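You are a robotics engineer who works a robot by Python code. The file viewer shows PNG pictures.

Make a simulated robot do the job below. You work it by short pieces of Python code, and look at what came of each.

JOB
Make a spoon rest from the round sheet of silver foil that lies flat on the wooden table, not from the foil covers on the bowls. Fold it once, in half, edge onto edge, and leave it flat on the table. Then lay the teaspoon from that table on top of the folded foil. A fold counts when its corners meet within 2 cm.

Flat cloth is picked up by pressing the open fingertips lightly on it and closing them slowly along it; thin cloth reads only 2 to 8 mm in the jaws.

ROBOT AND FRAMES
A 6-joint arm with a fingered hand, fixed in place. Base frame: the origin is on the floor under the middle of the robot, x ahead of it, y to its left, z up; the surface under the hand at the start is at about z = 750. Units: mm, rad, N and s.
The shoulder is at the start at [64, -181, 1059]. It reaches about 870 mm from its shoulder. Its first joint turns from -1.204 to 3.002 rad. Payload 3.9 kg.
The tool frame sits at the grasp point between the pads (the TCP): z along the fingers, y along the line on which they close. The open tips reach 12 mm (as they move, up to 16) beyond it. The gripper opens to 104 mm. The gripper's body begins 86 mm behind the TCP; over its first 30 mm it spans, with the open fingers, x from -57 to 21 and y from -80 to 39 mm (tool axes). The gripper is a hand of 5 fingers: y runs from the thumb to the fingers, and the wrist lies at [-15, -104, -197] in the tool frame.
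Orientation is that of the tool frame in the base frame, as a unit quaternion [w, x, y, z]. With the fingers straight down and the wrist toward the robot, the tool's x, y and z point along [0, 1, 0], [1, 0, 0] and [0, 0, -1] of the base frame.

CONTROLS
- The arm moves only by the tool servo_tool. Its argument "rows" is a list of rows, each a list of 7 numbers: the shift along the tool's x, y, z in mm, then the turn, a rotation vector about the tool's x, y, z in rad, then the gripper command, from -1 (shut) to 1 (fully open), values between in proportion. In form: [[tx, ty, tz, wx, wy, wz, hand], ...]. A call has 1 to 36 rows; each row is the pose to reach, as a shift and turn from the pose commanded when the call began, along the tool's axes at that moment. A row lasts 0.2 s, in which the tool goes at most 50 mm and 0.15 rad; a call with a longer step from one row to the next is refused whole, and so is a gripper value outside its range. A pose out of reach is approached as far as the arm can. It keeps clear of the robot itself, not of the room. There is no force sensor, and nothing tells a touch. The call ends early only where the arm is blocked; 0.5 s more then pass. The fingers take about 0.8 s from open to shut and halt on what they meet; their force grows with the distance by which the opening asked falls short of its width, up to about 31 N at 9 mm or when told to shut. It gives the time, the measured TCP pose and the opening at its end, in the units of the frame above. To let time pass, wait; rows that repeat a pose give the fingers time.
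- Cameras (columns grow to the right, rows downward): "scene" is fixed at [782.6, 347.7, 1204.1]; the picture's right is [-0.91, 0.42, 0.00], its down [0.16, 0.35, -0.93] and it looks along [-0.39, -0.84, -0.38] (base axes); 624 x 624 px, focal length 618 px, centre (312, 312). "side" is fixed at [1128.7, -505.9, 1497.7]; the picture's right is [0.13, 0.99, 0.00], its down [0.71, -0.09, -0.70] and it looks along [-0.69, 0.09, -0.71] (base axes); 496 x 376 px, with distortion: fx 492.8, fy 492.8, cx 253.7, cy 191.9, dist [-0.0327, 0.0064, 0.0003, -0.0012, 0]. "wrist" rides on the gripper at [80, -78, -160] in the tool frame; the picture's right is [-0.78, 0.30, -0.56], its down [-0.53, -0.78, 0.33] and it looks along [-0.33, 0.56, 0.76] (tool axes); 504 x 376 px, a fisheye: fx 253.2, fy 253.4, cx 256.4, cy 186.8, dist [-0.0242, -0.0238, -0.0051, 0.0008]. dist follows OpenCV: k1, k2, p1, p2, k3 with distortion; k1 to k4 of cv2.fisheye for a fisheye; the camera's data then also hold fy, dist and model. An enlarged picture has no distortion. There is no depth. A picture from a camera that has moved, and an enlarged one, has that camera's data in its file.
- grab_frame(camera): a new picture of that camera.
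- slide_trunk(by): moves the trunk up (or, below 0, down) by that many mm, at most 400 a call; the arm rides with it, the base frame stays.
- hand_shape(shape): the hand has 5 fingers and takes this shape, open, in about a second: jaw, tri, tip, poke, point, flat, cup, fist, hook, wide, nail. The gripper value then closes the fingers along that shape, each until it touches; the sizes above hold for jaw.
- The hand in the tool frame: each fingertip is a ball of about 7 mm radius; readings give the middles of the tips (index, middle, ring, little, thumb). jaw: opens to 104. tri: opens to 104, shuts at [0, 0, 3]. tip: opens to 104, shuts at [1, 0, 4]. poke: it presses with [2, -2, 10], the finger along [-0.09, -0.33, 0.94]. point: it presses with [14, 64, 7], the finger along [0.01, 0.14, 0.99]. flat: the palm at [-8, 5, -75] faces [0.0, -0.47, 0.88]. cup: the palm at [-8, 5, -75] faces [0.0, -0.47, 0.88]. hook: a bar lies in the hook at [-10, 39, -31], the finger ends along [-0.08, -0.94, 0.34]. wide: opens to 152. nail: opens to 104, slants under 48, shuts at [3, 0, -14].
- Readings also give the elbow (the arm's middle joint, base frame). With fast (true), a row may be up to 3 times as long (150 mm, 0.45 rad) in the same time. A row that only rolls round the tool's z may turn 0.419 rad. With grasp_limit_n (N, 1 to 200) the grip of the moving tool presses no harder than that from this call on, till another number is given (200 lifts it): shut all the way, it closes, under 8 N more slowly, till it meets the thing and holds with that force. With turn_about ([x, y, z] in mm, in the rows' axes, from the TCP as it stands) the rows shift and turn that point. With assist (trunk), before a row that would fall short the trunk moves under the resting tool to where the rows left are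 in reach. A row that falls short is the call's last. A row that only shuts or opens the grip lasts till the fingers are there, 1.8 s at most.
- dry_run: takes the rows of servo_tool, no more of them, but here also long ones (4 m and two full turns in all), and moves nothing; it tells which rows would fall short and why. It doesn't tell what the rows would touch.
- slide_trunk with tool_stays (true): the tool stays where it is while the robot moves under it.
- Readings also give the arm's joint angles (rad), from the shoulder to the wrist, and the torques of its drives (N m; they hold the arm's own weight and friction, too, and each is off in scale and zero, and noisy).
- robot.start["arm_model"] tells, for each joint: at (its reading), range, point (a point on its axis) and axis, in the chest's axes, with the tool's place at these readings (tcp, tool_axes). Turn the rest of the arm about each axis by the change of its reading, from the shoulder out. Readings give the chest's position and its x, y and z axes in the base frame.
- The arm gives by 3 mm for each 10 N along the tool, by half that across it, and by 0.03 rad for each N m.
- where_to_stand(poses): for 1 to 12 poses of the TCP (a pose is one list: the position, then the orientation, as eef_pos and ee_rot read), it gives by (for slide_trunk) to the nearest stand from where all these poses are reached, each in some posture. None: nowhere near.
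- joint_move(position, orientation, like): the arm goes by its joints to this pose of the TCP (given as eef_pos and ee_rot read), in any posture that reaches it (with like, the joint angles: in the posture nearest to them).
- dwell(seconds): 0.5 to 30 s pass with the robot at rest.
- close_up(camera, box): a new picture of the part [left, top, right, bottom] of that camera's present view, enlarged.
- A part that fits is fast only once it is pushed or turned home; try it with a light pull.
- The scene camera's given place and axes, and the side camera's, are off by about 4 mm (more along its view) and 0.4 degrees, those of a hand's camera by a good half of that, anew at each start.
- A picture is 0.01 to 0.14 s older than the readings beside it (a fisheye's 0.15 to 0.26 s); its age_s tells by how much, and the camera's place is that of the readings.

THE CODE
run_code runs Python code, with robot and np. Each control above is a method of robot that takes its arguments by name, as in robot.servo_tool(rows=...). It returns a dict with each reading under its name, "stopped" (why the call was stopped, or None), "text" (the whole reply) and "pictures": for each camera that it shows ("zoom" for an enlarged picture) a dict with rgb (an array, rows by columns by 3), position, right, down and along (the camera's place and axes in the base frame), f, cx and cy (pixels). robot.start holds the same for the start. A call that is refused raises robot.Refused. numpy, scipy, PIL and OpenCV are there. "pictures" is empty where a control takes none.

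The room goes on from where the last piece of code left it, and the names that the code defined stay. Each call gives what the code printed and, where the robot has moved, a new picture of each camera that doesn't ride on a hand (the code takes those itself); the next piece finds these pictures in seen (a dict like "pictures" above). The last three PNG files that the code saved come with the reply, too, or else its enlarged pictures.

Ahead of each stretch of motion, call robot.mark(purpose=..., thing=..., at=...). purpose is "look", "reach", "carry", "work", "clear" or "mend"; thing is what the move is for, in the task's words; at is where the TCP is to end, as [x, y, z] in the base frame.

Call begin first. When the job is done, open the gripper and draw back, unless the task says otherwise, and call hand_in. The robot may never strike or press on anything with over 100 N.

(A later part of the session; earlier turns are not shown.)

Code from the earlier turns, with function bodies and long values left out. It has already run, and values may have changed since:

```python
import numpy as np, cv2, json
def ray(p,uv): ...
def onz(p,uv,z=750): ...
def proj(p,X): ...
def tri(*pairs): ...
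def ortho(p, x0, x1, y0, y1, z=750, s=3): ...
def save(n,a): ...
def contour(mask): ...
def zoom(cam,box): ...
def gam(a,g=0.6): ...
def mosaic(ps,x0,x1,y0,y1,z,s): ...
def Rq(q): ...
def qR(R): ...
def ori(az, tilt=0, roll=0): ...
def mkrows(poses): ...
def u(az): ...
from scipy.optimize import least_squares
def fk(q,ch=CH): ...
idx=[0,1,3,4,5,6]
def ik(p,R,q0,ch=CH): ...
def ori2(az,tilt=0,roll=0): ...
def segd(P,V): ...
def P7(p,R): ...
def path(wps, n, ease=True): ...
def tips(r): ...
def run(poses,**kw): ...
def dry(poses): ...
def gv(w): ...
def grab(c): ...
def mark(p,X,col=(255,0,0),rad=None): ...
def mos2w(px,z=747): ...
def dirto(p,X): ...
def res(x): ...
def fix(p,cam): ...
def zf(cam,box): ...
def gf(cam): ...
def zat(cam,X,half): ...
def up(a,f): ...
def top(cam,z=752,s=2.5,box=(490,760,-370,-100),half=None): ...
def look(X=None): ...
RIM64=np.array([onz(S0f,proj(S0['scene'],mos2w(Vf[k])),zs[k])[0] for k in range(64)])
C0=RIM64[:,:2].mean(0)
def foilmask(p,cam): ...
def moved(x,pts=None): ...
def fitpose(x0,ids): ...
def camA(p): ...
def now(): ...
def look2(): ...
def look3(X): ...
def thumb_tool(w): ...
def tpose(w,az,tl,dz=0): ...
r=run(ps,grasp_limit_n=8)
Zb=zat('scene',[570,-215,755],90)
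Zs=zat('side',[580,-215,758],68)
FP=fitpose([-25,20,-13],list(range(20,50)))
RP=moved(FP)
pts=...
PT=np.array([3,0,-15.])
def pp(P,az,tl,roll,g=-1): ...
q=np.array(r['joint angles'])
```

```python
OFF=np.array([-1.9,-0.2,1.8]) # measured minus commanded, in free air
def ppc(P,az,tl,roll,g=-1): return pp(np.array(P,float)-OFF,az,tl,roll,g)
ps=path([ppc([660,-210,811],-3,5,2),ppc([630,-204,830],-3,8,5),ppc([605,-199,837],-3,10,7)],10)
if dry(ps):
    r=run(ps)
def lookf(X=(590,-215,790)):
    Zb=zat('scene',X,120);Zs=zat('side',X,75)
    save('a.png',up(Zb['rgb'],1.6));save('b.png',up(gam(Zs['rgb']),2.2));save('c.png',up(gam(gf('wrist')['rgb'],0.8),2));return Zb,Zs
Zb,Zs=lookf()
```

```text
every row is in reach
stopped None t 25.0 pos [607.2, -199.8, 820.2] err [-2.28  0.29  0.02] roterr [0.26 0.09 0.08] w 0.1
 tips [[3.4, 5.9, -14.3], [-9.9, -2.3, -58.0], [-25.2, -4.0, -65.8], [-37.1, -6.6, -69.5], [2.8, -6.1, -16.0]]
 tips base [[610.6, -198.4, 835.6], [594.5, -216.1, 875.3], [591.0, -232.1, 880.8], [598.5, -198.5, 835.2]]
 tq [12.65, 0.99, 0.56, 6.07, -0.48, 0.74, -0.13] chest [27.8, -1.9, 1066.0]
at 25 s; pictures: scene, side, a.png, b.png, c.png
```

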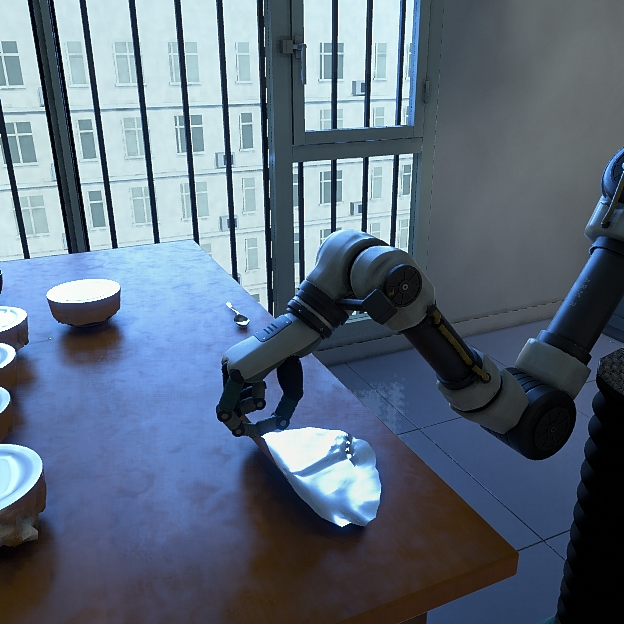

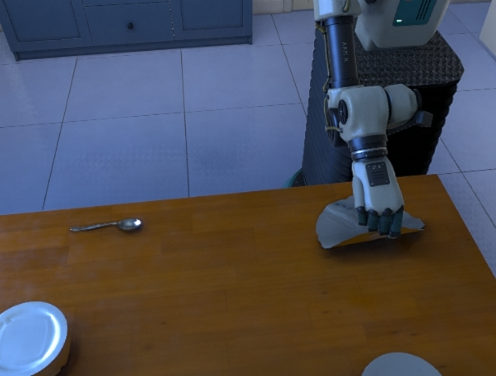

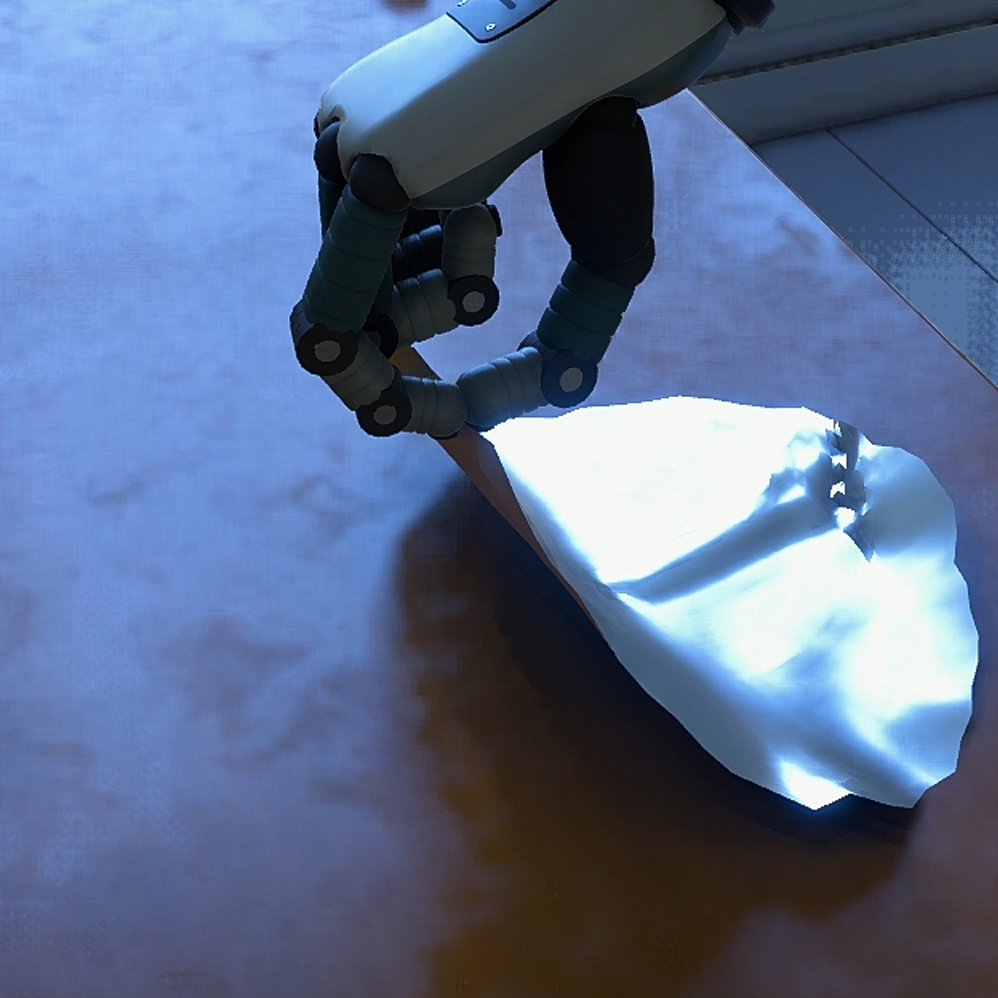

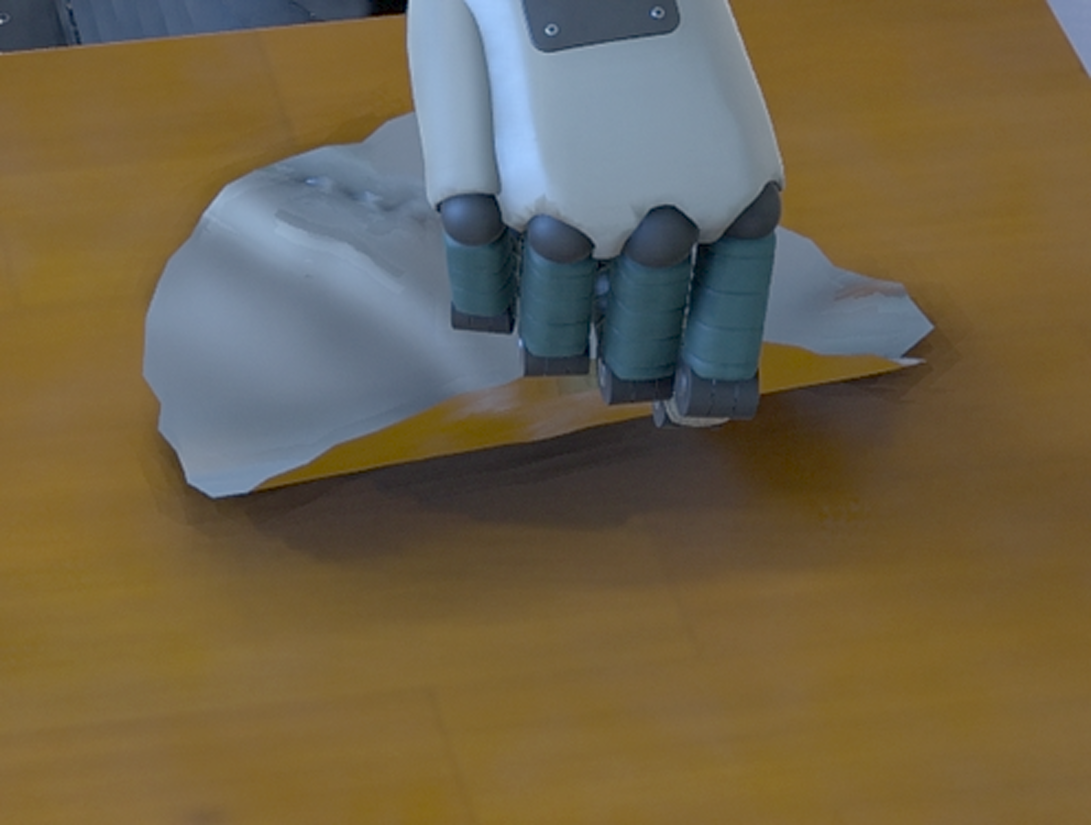

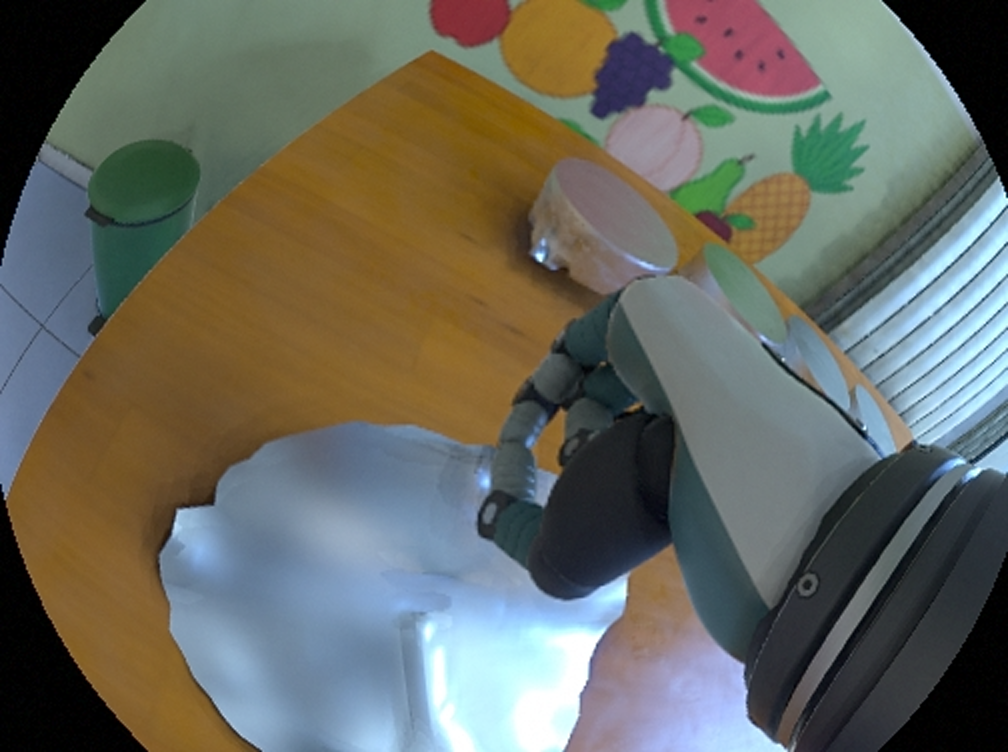

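```python
pts={19:((850,795),(900,358)),20:((912,808),(934,327)),18:((817,809),(924,362)),22:((957,766),(901,284)),25:((975,675),(813,240)),39:((873,444),(360,141)),38:((903,448),(388,121)),42:((805,407),(262,168))}
for k,(a,b) in pts.items():
    X,e=tri((Zb,np.array(a)/1.6),(Zs,np.array(b)/2.2));print(k,X,np.round(e,1))
Wf=gf('wrist')
Zw=zf('wrist',[70,190,330,376]);save('c.png',up(Zw['rgb'],2))
Zb=zat('scene',[520,-205,780],75);Zs=zat('side',[520,-205,780],62)
save('a.png',up(Zb['rgb'],1.6));save('b.png',up(gam(Zs['rgb']),2.2))
```

```text
19 [548.04 -98.62 757.05] [7.4 7.4]
20 [538.39 -85.81 758.53] [8.5 8.5]
18 [556.82 -95.5  761.04] [4.6 4.6]
22 [523.68 -90.46 761.75] [9.4 9.4]
25 [ 507.64 -111.38  767.65] [10.9 10.9]
39 [ 467.03 -227.13  765.95] [0. 0.]
38 [ 462.08 -218.02  768.3 ] [0.4 0.4]
42 [ 474.04 -256.9   764.62] [1.2 1.2]
at 25 s; pictures: c.png, a.png, b.png
```

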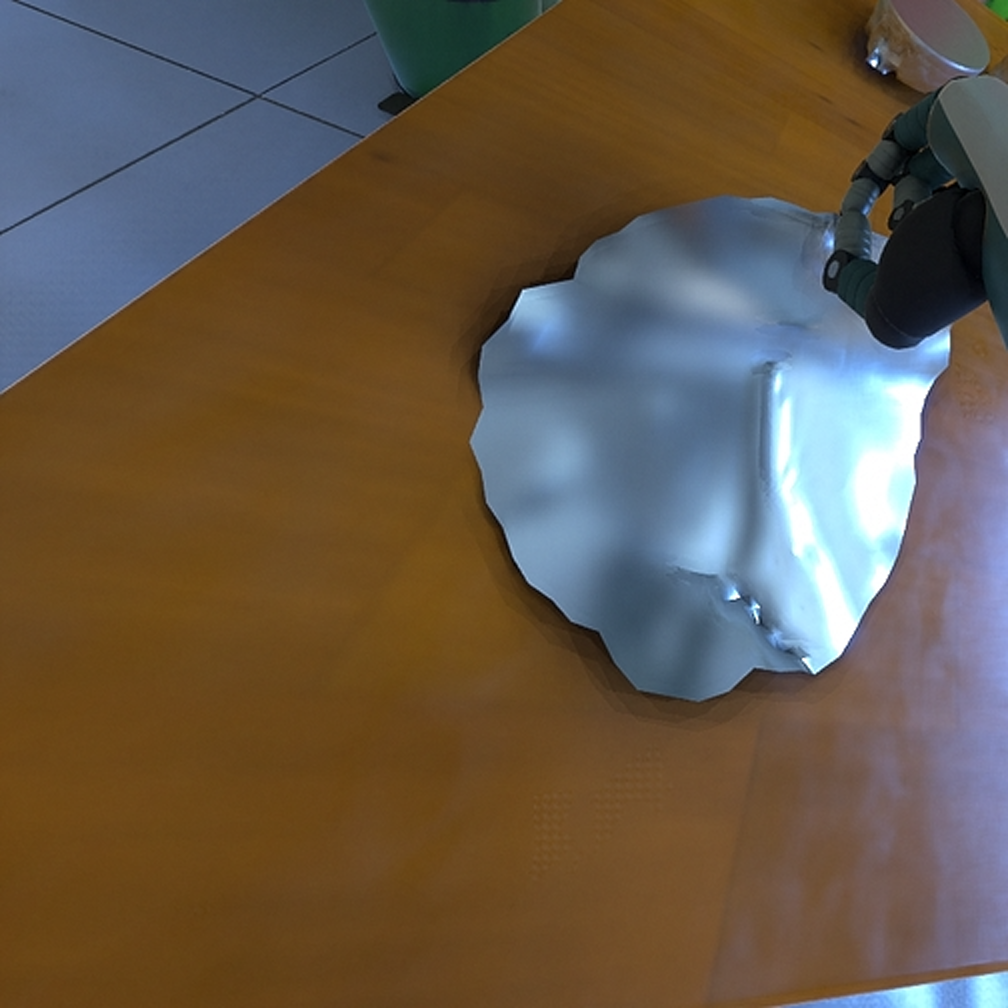

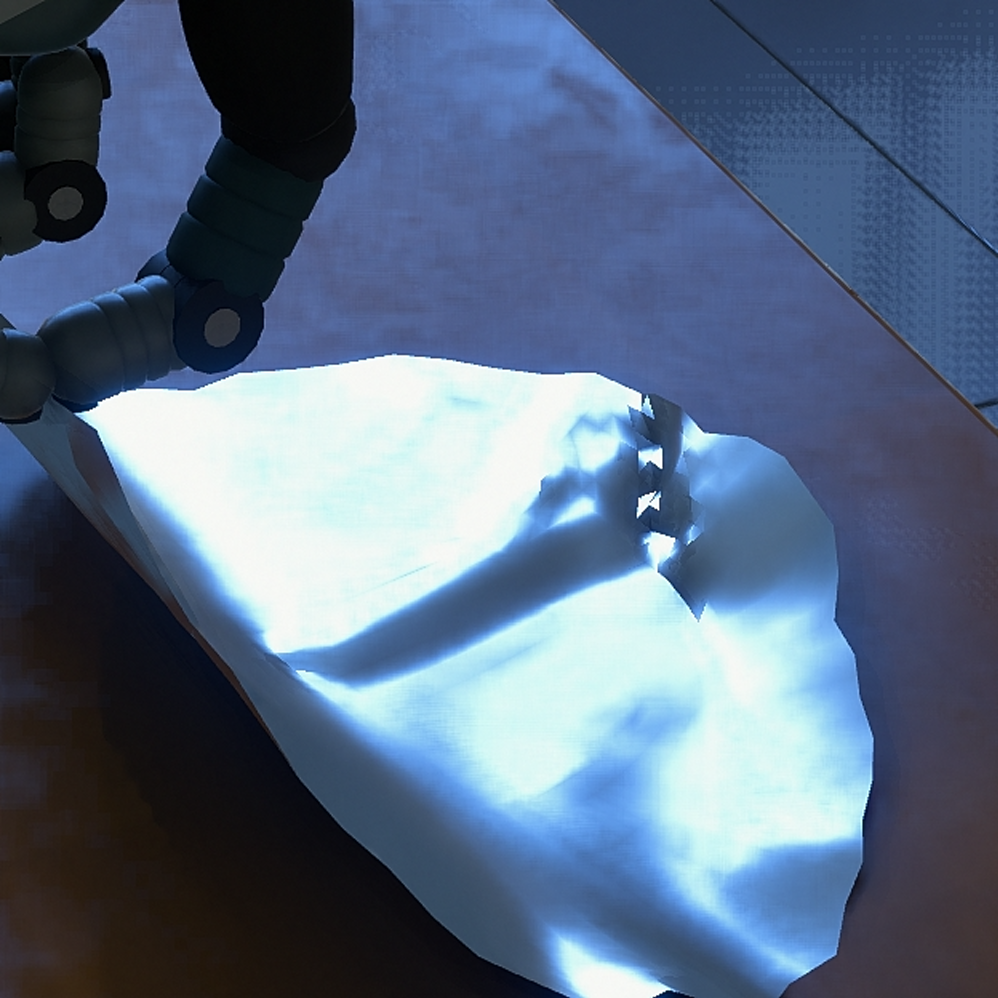

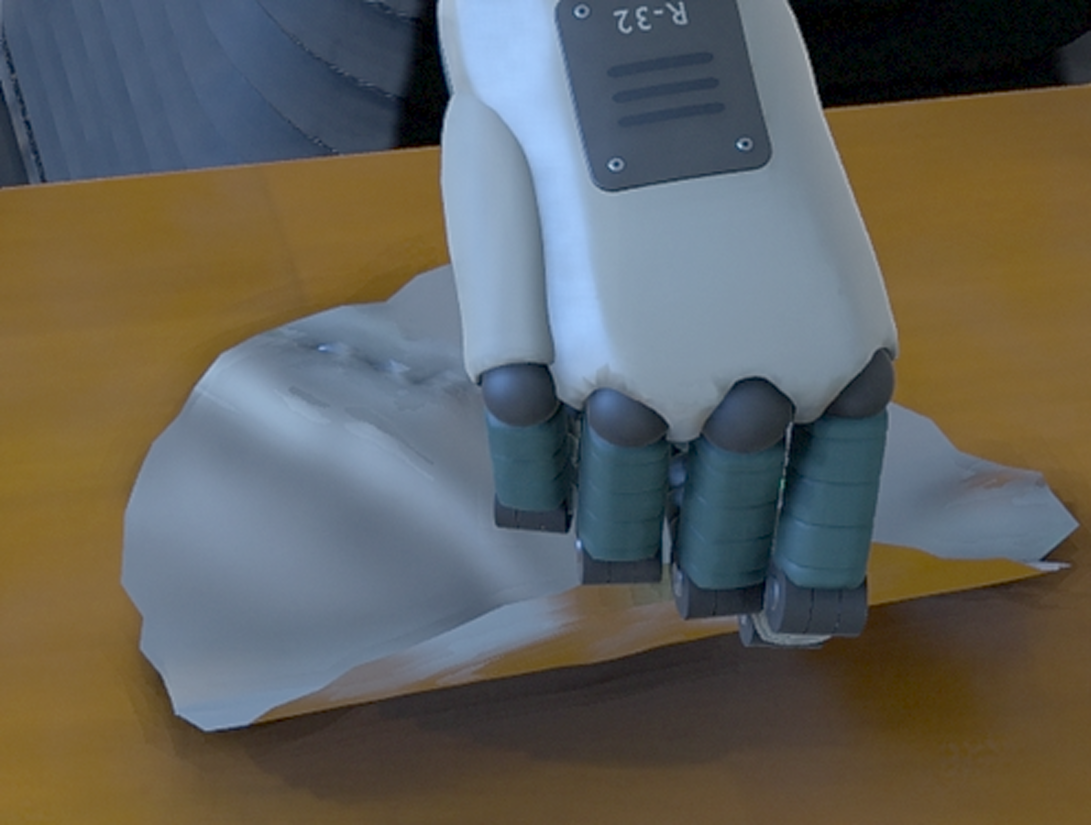

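```python
robot.mark(purpose='mend',thing='round foil sheet, drawn back from the table edge',at=[705,-197,815])
ps=path([ppc([655,-197,835],2,11,4),ppc([705,-195,832],6,10,2)],10)
if dry(ps):
    r=run(ps)
Zb,Zs=lookf((630,-215,785))
```

```text
every row is in reach
stopped None t 27.4 pos [708.8, -196.5, 817.1] err [-0.97  0.49  1.77] roterr [-0.2   0.22  0.17] w 0.1
 tips [[3.4, 5.9, -14.3], [-9.9, -2.3, -58.0], [-25.2, -4.0, -65.8], [-37.1, -6.6, -69.5], [2.8, -6.1, -16.0]]
 tips base [[711.8, -193.3, 832.3], [697.6, -209.9, 873.4], [696.3, -225.7, 880.1], [699.8, -195.2, 831.9]]
 tq [16.18, 1.72, 0.19, 7.52, -0.55, 0.74, -0.18] chest [28.5, -2.0, 1066.0]
at 27 s; pictures: scene, side, a.png, b.png, c.png
```

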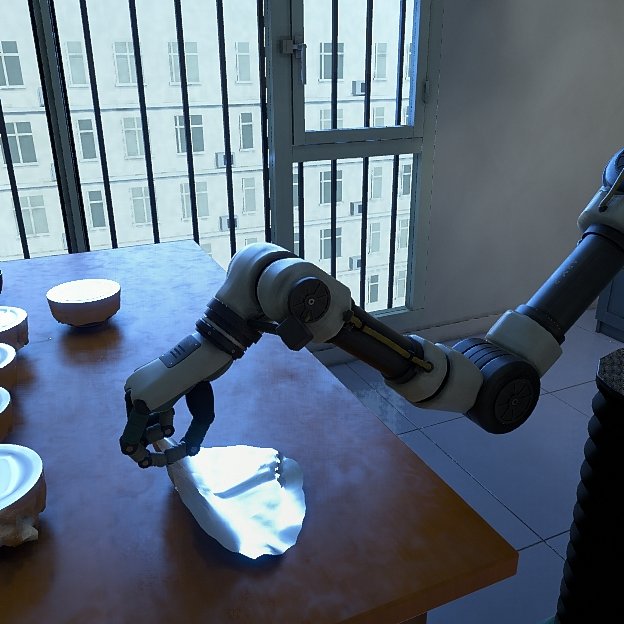

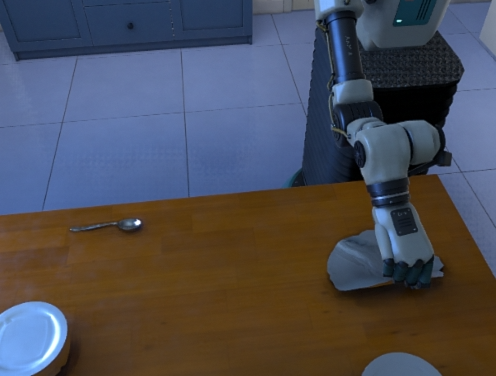

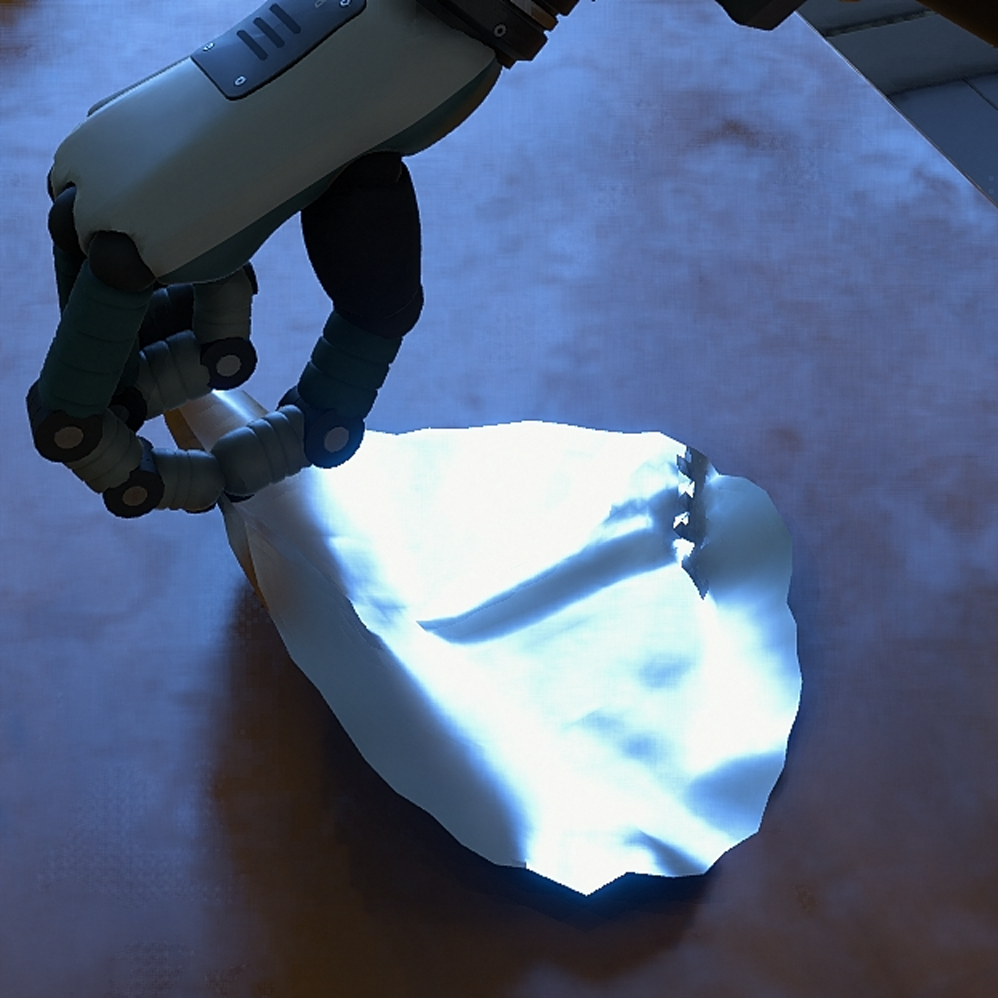

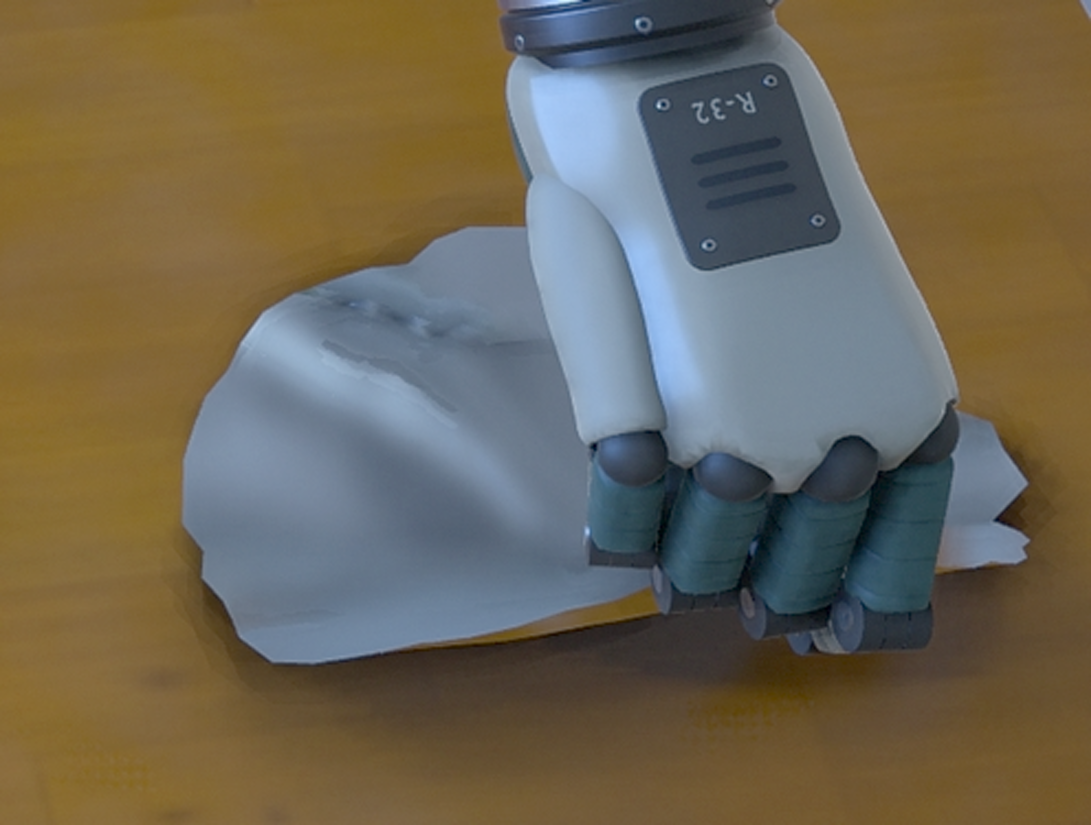

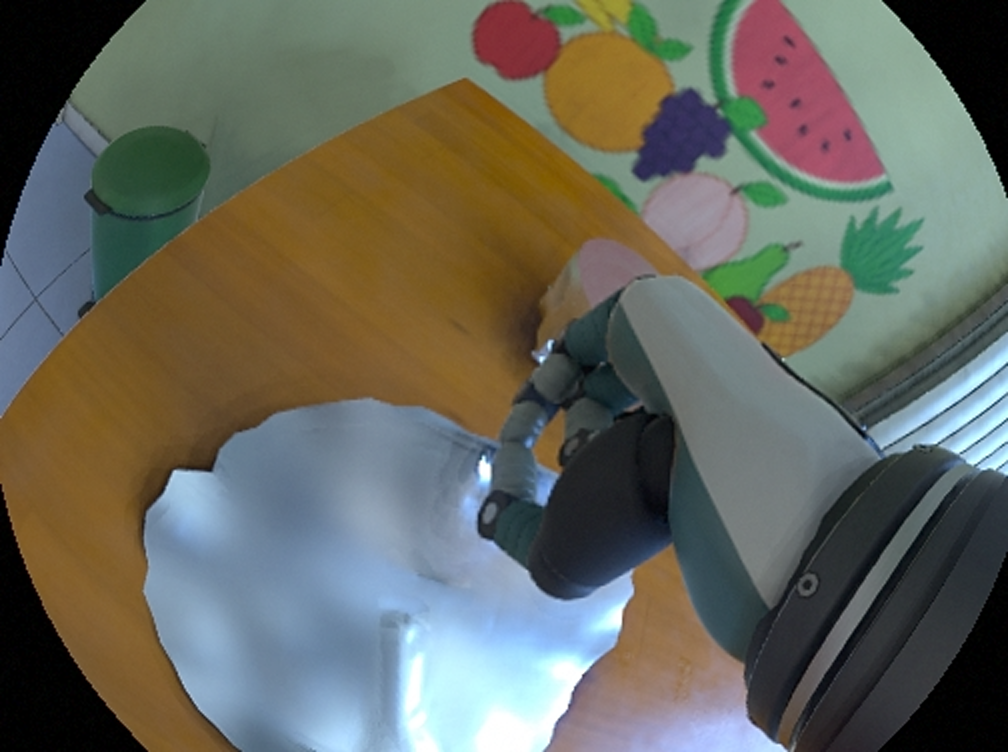

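```python
def rigid(meas):
    ks=list(meas);A=RIM64[ks,:2];B=np.array([meas[k][:2] for k in ks])
    s=least_squares(lambda x:(moved(x,RIM64[ks])[:,:2]-B).ravel(),[0,0,0],loss='soft_l1');print('pose',s.x,'centre',C0+s.x[:2],np.abs(s.fun).max());return s.x
pts={19:((527,865),(994,521)),20:((588,895),(1028,484)),22:((670,876),(992,422)),39:((718,474),(411,263)),38:((744,477),(436,240)),37:((767,492),(467,227)),42:((660,432),(297,294)),51:((398,434),(203,552))}
me={}
for k,(a,b) in pts.items():
    X,e=tri((Zb,np.array(a)/1.6),(Zs,np.array(b)/2.2));print(k,X,np.round(e,1));me[k]=X
FP=rigid({k:me[k] for k in (20,22,51)});RP=moved(FP);print(RP[[3,5,19,33,35,37,51]])
print(onz(Zb,np.array([(788,604),(802,682),(758,832)])/1.6,757))
Zw=zf('wrist',[60,190,330,376]);save('c.png',up(mark(Zw,RP[16:54]),2))
```

```text
19 [ 660.63 -105.63  764.3 ] [0.4 0.4]
20 [650.34 -92.03 763.08] [0.3 0.3]
22 [629.68 -92.17 760.8 ] [0.2 0.2]
39 [ 562.47 -227.06  765.84] [0.1 0.1]
38 [ 557.61 -219.23  768.38] [0.1 0.1]
37 [ 554.48 -209.81  768.48] [0.1 0.1]
42 [ 567.53 -258.75  762.74] [0.9 0.9]
51 [ 637.41 -300.79  755.02] [0.4 0.4]
pose [26.29 34.87 -6.3 ] centre [ 650.05 -202.75] 0.6385695773504949
[[ 751.22 -212.99  753.87]
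 [ 749.76 -192.55  753.16]
 [ 660.2  -105.58  751.8 ]
 [ 561.59 -173.1   752.66]
 [ 550.35 -189.65  752.26]
 [ 548.09 -209.56  752.55]
 [ 637.42 -300.84  753.85]]
[[ 563.05 -175.64  757.  ]
 [ 572.44 -145.11  757.  ]
 [ 604.   -100.27  757.  ]]
at 27 s; pictures: c.png
```

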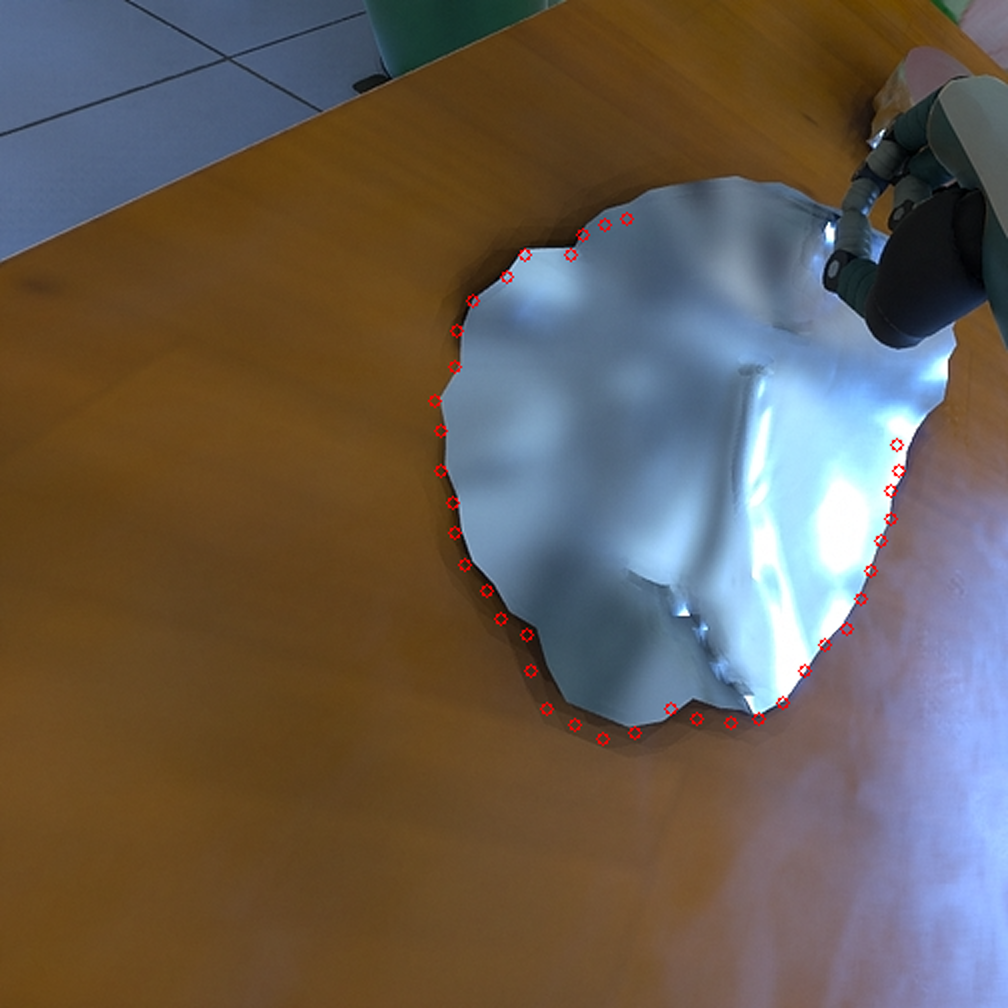

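```python
from scipy.optimize import minimize
NS=30;Lr=200.;ds=Lr/NS
sm=(np.arange(NS)+.5)*ds;wid=2*np.sqrt(np.maximum(102**2-(sm-100)**2,1))
sj=np.arange(1,NS)*ds;wj=2*np.sqrt(102**2-(sj-100)**2)
mass=wid*ds/np.sum(wid*ds)
def solve(th0,xp,h,Lg,phi=None,stiff=1.5,kset=0):
    EI=Lg**3*wj/np.sum(wid*ds)*np.where(sj<92,stiff,1)
    k0=kset*np.exp(-((sj-112)/18)**2);k0=k0/max(np.exp(-((sj-112)/18)**2).sum(),1e-9)
    KP=0.3;KG=0.5
    def E(v):
        th=v[:-1];z0=v[-1]*10
        x=np.r_[0,np.cumsum(np.cos(th))*ds];z=z0+np.r_[0,np.cumsum(np.sin(th))*ds]
        d=np.diff(th)-k0;e=0.5*np.sum(EI*d*d)/ds
        g=np.zeros(NS);g[1:]+=EI*d/ds;g[:-1]-=EI*d/ds
        fz=np.zeros(NS+1);fx=np.zeros(NS+1)
        e+=np.sum(mass*(z[1:]+z[:-1])/2);fz[1:]+=mass/2;fz[:-1]+=mass/2
        pen=np.minimum(z,0);e+=0.5*KG*np.sum(pen**2);fz+=KG*pen
        e+=0.5*KP*((x[-1]-xp)**2+(z[-1]-h)**2);fx[-1]+=KP*(x[-1]-xp);fz[-1]+=KP*(z[-1]-h)
        if phi is not None: kk=EI[-1]/ds*0.5;e+=0.5*kk*(th[-1]-phi)**2;g[-1]+=kk*(th[-1]-phi)
        Fx=np.cumsum(fx[::-1])[::-1][1:];Fz=np.cumsum(fz[::-1])[::-1][1:]
        g+=ds*(-np.sin(th)*Fx+np.cos(th)*Fz)
        E.out=(KP*(x[-1]-xp),-KG*pen.sum(),x,z)
        return e,np.r_[g,fz.sum()*10]
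    s=minimize(E,th0,jac=True,method='L-BFGS-B',options=dict(maxiter=1500,ftol=1e-12,gtol=1e-6));E(s.x)
    return s.x,E.out
for Lg,phi in ((30,None),(40,None),(55,None),(40,np.radians(125))):
    print('Lg',Lg,phi,' columns s=',list(range(70,-81,-10)))
    for h in (60,82,95,105,115,130,150):
        v=np.r_[np.where(sm>100,0.9,0),0];row=[]
        for s_ in range(70,-81,-10):
            if np.hypot(100+s_,h)>198: row.append('   . ');continue
            v,(fh,N,x,z)=solve(v,100+s_,h,Lg,phi);row.append('%5.2f'%np.clip(fh/max(N,1e-3),-9,9))
        print('%4d'%h,' '.join(row))
```

```text
Lg 30 None  columns s= [70, 60, 50, 40, 30, 20, 10, 0, -10, -20, -30, -40, -50, -60, -70, -80]
  60 -0.10  0.07  0.13  0.15  0.16  0.17  0.17  0.17  0.17  0.18  0.17  0.18  0.18  0.19  0.21  0.23
  82 -1.73 -0.46 -0.10  0.05  0.12  0.15  0.18  0.19  0.20  0.21  0.22  0.23  0.24  0.26  0.27  0.28
  95 -9.00 -1.71 -0.53 -0.16  0.01  0.10  0.16  0.19  0.21  0.23  0.25  0.27  0.28  0.29  0.31  0.31
 105    .  -7.35 -1.42 -0.49 -0.14  0.02  0.12  0.17  0.21  0.24  0.27  0.29  0.30  0.31  0.32  0.33
 115    .  -9.00 -5.46 -1.30 -0.46 -0.13  0.04  0.14  0.20  0.24  0.27  0.30  0.32  0.33  0.34  0.34
 130    .     .     .  -9.00 -2.30 -0.75 -0.24 -0.01  0.13  0.21  0.26  0.30  0.33  0.34  0.35  0.35
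 150    .     .     .     .     .  -9.00 -2.44 -0.86 -0.25  0.03  0.17  0.26  0.32  0.35  0.37  0.38
Lg 40 None  columns s= [70, 60, 50, 40, 30, 20, 10, 0, -10, -20, -30, -40, -50, -60, -70, -80]
  60  0.06  0.21  0.25  0.25  0.24  0.22  0.21  0.20  0.20  0.20  0.19  0.20  0.22  0.23  0.25  0.26
  82 -1.40 -0.28  0.04  0.16  0.21  0.23  0.24  0.25  0.25  0.26  0.27  0.28  0.29  0.31  0.32  0.33
  95 -9.00 -1.31 -0.33 -0.01  0.13  0.20  0.24  0.27  0.28  0.30  0.31  0.32  0.34  0.34  0.35  0.36
 105    .  -4.71 -1.02 -0.27  0.01  0.15  0.22  0.27  0.30  0.32  0.33  0.35  0.36  0.37  0.37  0.37
 115    .  -9.00 -3.27 -0.86 -0.23  0.03  0.17  0.24  0.29  0.32  0.35  0.37  0.38  0.39  0.39  0.39
 130    .     .     .  -5.00 -1.29 -0.40 -0.03  0.15  0.25  0.31  0.35  0.38  0.39  0.40  0.41  0.41
 150    .     .     .     .     .  -4.32 -0.91 -0.28  0.03  0.20  0.30  0.36  0.40  0.42  0.43  0.43
Lg 55 None  columns s= [70, 60, 50, 40, 30, 20, 10, 0, -10, -20, -30, -40, -50, -60, -70, -80]
  60  0.36  0.45  0.44  0.39  0.35  0.31  0.27  0.24  0.22  0.21  0.21  0.21  0.22  0.24  0.25  0.26
  82 -0.75  0.08  0.30  0.37  0.38  0.37  0.35  0.34  0.33  0.32  0.32  0.32  0.33  0.33  0.33  0.33
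  95 -3.81 -0.61  0.05  0.26  0.34  0.37  0.38  0.38  0.38  0.38  0.38  0.38  0.38  0.38  0.38  0.37
 105    .  -1.92 -0.37  0.10  0.27  0.35  0.38  0.40  0.41  0.41  0.41  0.41  0.41  0.41  0.40  0.39
 115    .  -9.00 -1.14 -0.22  0.14  0.29  0.36  0.40  0.42  0.43  0.43  0.43  0.43  0.43  0.42  0.41
 130    .     .     .  -1.22 -0.26  0.09  0.27  0.36  0.41  0.44  0.45  0.46  0.46  0.46  0.45  0.43
 150    .     .     .     .     .  -0.72 -0.05  0.18  0.30  0.37  0.40  0.42  0.43  0.43  0.42  0.40
Lg 40 2.181661564992912  columns s= [70, 60, 50, 40, 30, 20, 10, 0, -10, -20, -30, -40, -50, -60, -70, -80]
  60 -0.32  0.06  0.19  0.24  0.25  0.24  0.23  0.22  0.21  0.20  0.19  0.19  0.20  0.21  0.23  0.25
  82 -3.12 -0.80 -0.19  0.06  0.17  0.22  0.24  0.26  0.26  0.27  0.27  0.28  0.29  0.30  0.31  0.32
  95 -9.00 -2.85 -0.81 -0.22  0.03  0.15  0.22  0.26  0.28  0.30  0.31  0.32  0.34  0.34  0.35  0.35
 105    .  -9.00 -2.13 -0.66 -0.17  0.05  0.17  0.24  0.28  0.31  0.33  0.35  0.36  0.37  0.37  0.37
 115    .  -9.00 -8.02 -1.77 -0.57 -0.13  0.08  0.20  0.27  0.31  0.34  0.36  0.38  0.39  0.39  0.39
 130    .     .     .  -9.00 -2.48 -0.84 -0.24  0.04  0.19  0.28  0.33  0.37  0.39  0.40  0.41  0.41
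 150    .     .     .     .     .  -9.00 -1.87 -0.59 -0.14  0.11  0.25  0.33  0.38  0.41  0.43  0.43
at 27 s; pictures: none, as the robot has not moved
```

```python
def FL(s,l,h,c=None,yaw=None):
    c=C0+FP[:2] if c is None else c;yaw=FP[2] if yaw is None else yaw
    return np.r_[c+s*u(yaw)+l*u(yaw+90),751+h]
robot.mark(purpose='work',thing='fold the round foil sheet in half',at=[560,-172,755])
ps=path([ppc(FL(38,17,93),4,18,4),ppc(FL(17,18,100),2,26,6),ppc(FL(-5,19,101),0,33,8)],10)
if dry(ps):
    r=run(ps)
Zb,Zs=lookf((620,-205,795))
```

```text
every row is in reach
stopped None t 29.8 pos [656.0, -183.5, 837.8] err [-1.38  0.5   0.41] roterr [ 0.14  0.21 -0.01] w 0.1
 tips [[3.5, 6.3, -12.6], [-9.9, -2.3, -58.0], [-25.2, -4.0, -65.8], [-37.1, -6.6, -69.5], [3.1, -5.1, -15.2]]
 tips base [[654.3, -181.8, 852.1], [623.7, -201.6, 883.6], [619.3, -217.8, 887.3], [643.3, -182.6, 848.0]]
 tq [11.23, 1.27, 0.3, 7.45, -0.48, 1.14, -0.18] chest [27.0, -1.5, 1065.7]
at 30 s; pictures: scene, side, a.png, b.png, c.png
```

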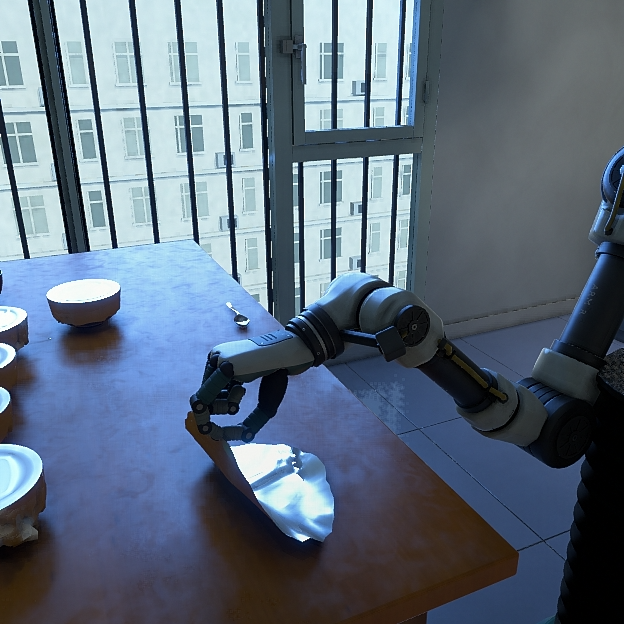

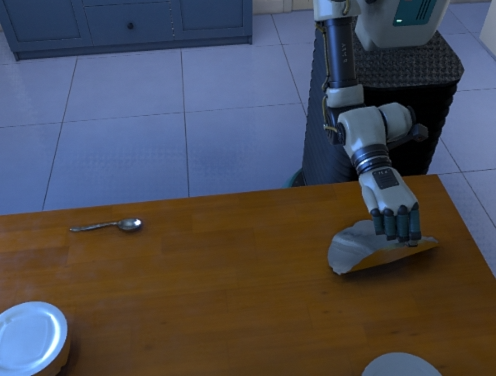

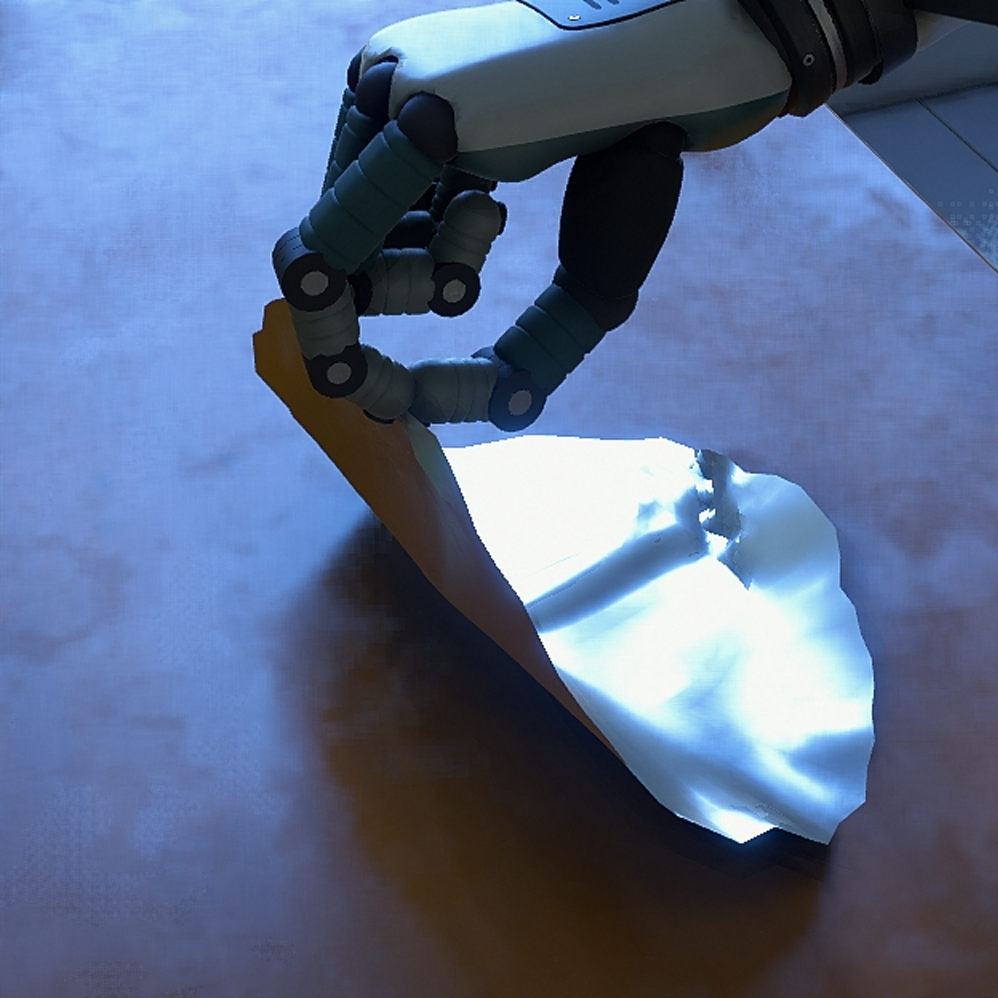

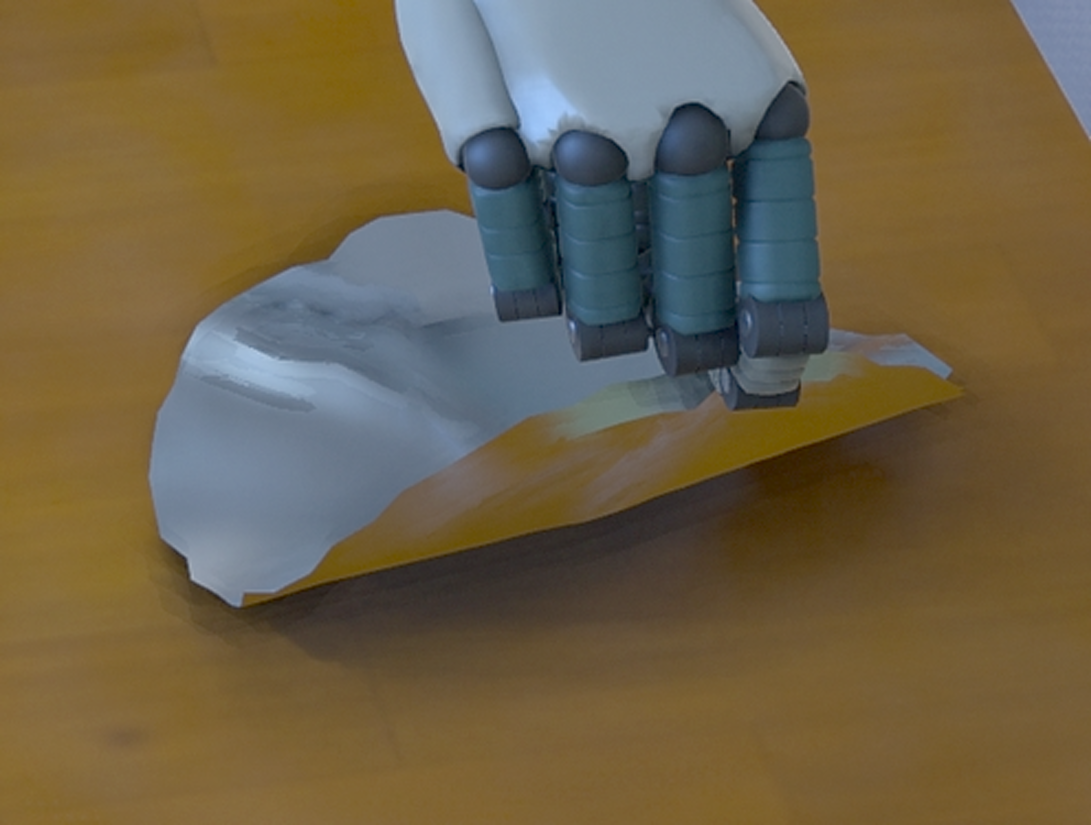

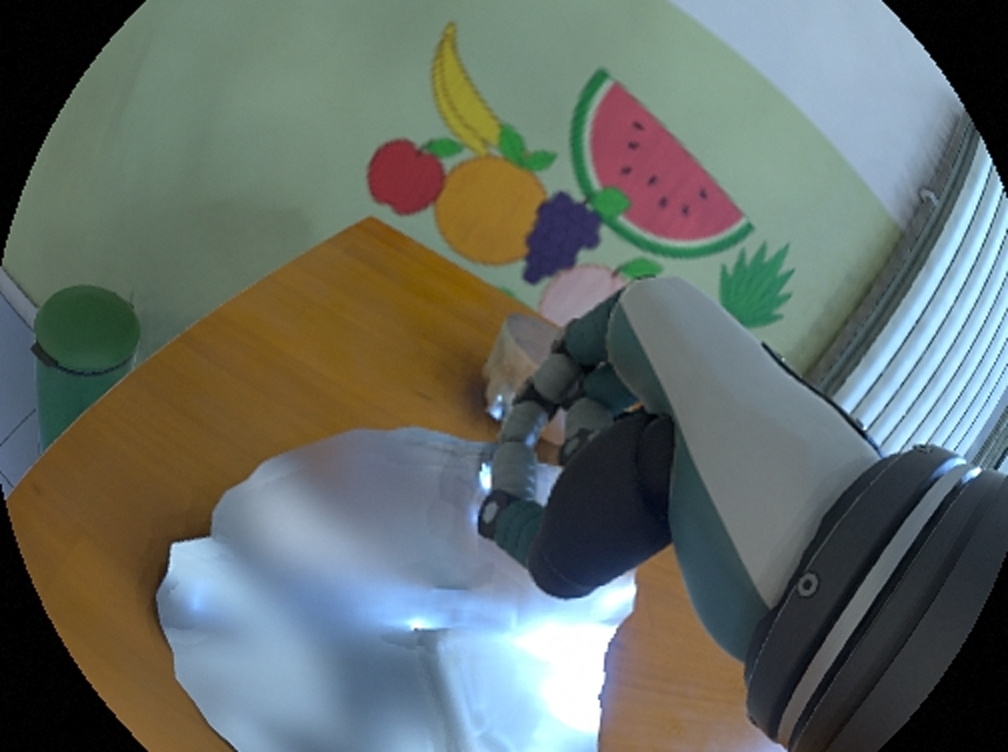

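```python
Zw=zf('wrist',[60,190,330,376]);save('c.png',up(Zw['rgb'],2))
pts={20:((826,844),(951,372)),22:((866,802),(904,334)),39:((745,472),(328,260)),38:((776,474),(347,234)),37:((801,486),(380,216)),35:((834,527),(445,210)),42:((660,437),(226,303))}
me={}
for k,(a,b) in pts.items():
    X,e=tri((Zb,np.array(a)/1.6),(Zs,np.array(b)/2.2));print(k,X,np.round(e,1));me[k]=X
print(onz(Zb,np.array([(839,587),(874,700),(775,828),(826,844)])/1.6,757))
print(onz(Zs,np.array([(158,535),(187,558),(189,581),(240,607)])/2.2,757))
Zp=zat('scene',[648,-182,845],30);save('a.png',up(gam(Zp['rgb']),1.5))
```

```text
20 [588.9  -79.95 763.74] [7.3 7.3]
22 [574.93 -87.5  764.48] [7.8 7.8]
39 [ 537.46 -232.35  762.69] [0.3 0.3]
38 [ 530.59 -225.37  764.41] [0.3 0.3]
37 [ 527.02 -215.27  765.86] [0. 0.]
35 [ 525.55 -196.21  763.77] [0.1 0.1]
42 [ 550.32 -263.24  761.49] [1.9 1.9]
[[ 532.07 -179.25  757.  ]
 [ 544.09 -133.14  757.  ]
 [ 586.8  -101.51  757.  ]
 [ 577.81  -91.37  757.  ]]
[[ 616.53 -297.99  757.  ]
 [ 624.45 -292.41  757.  ]
 [ 631.37 -293.62  757.  ]
 [ 640.74 -282.9   757.  ]]
at 30 s; pictures: c.png, a.png
```

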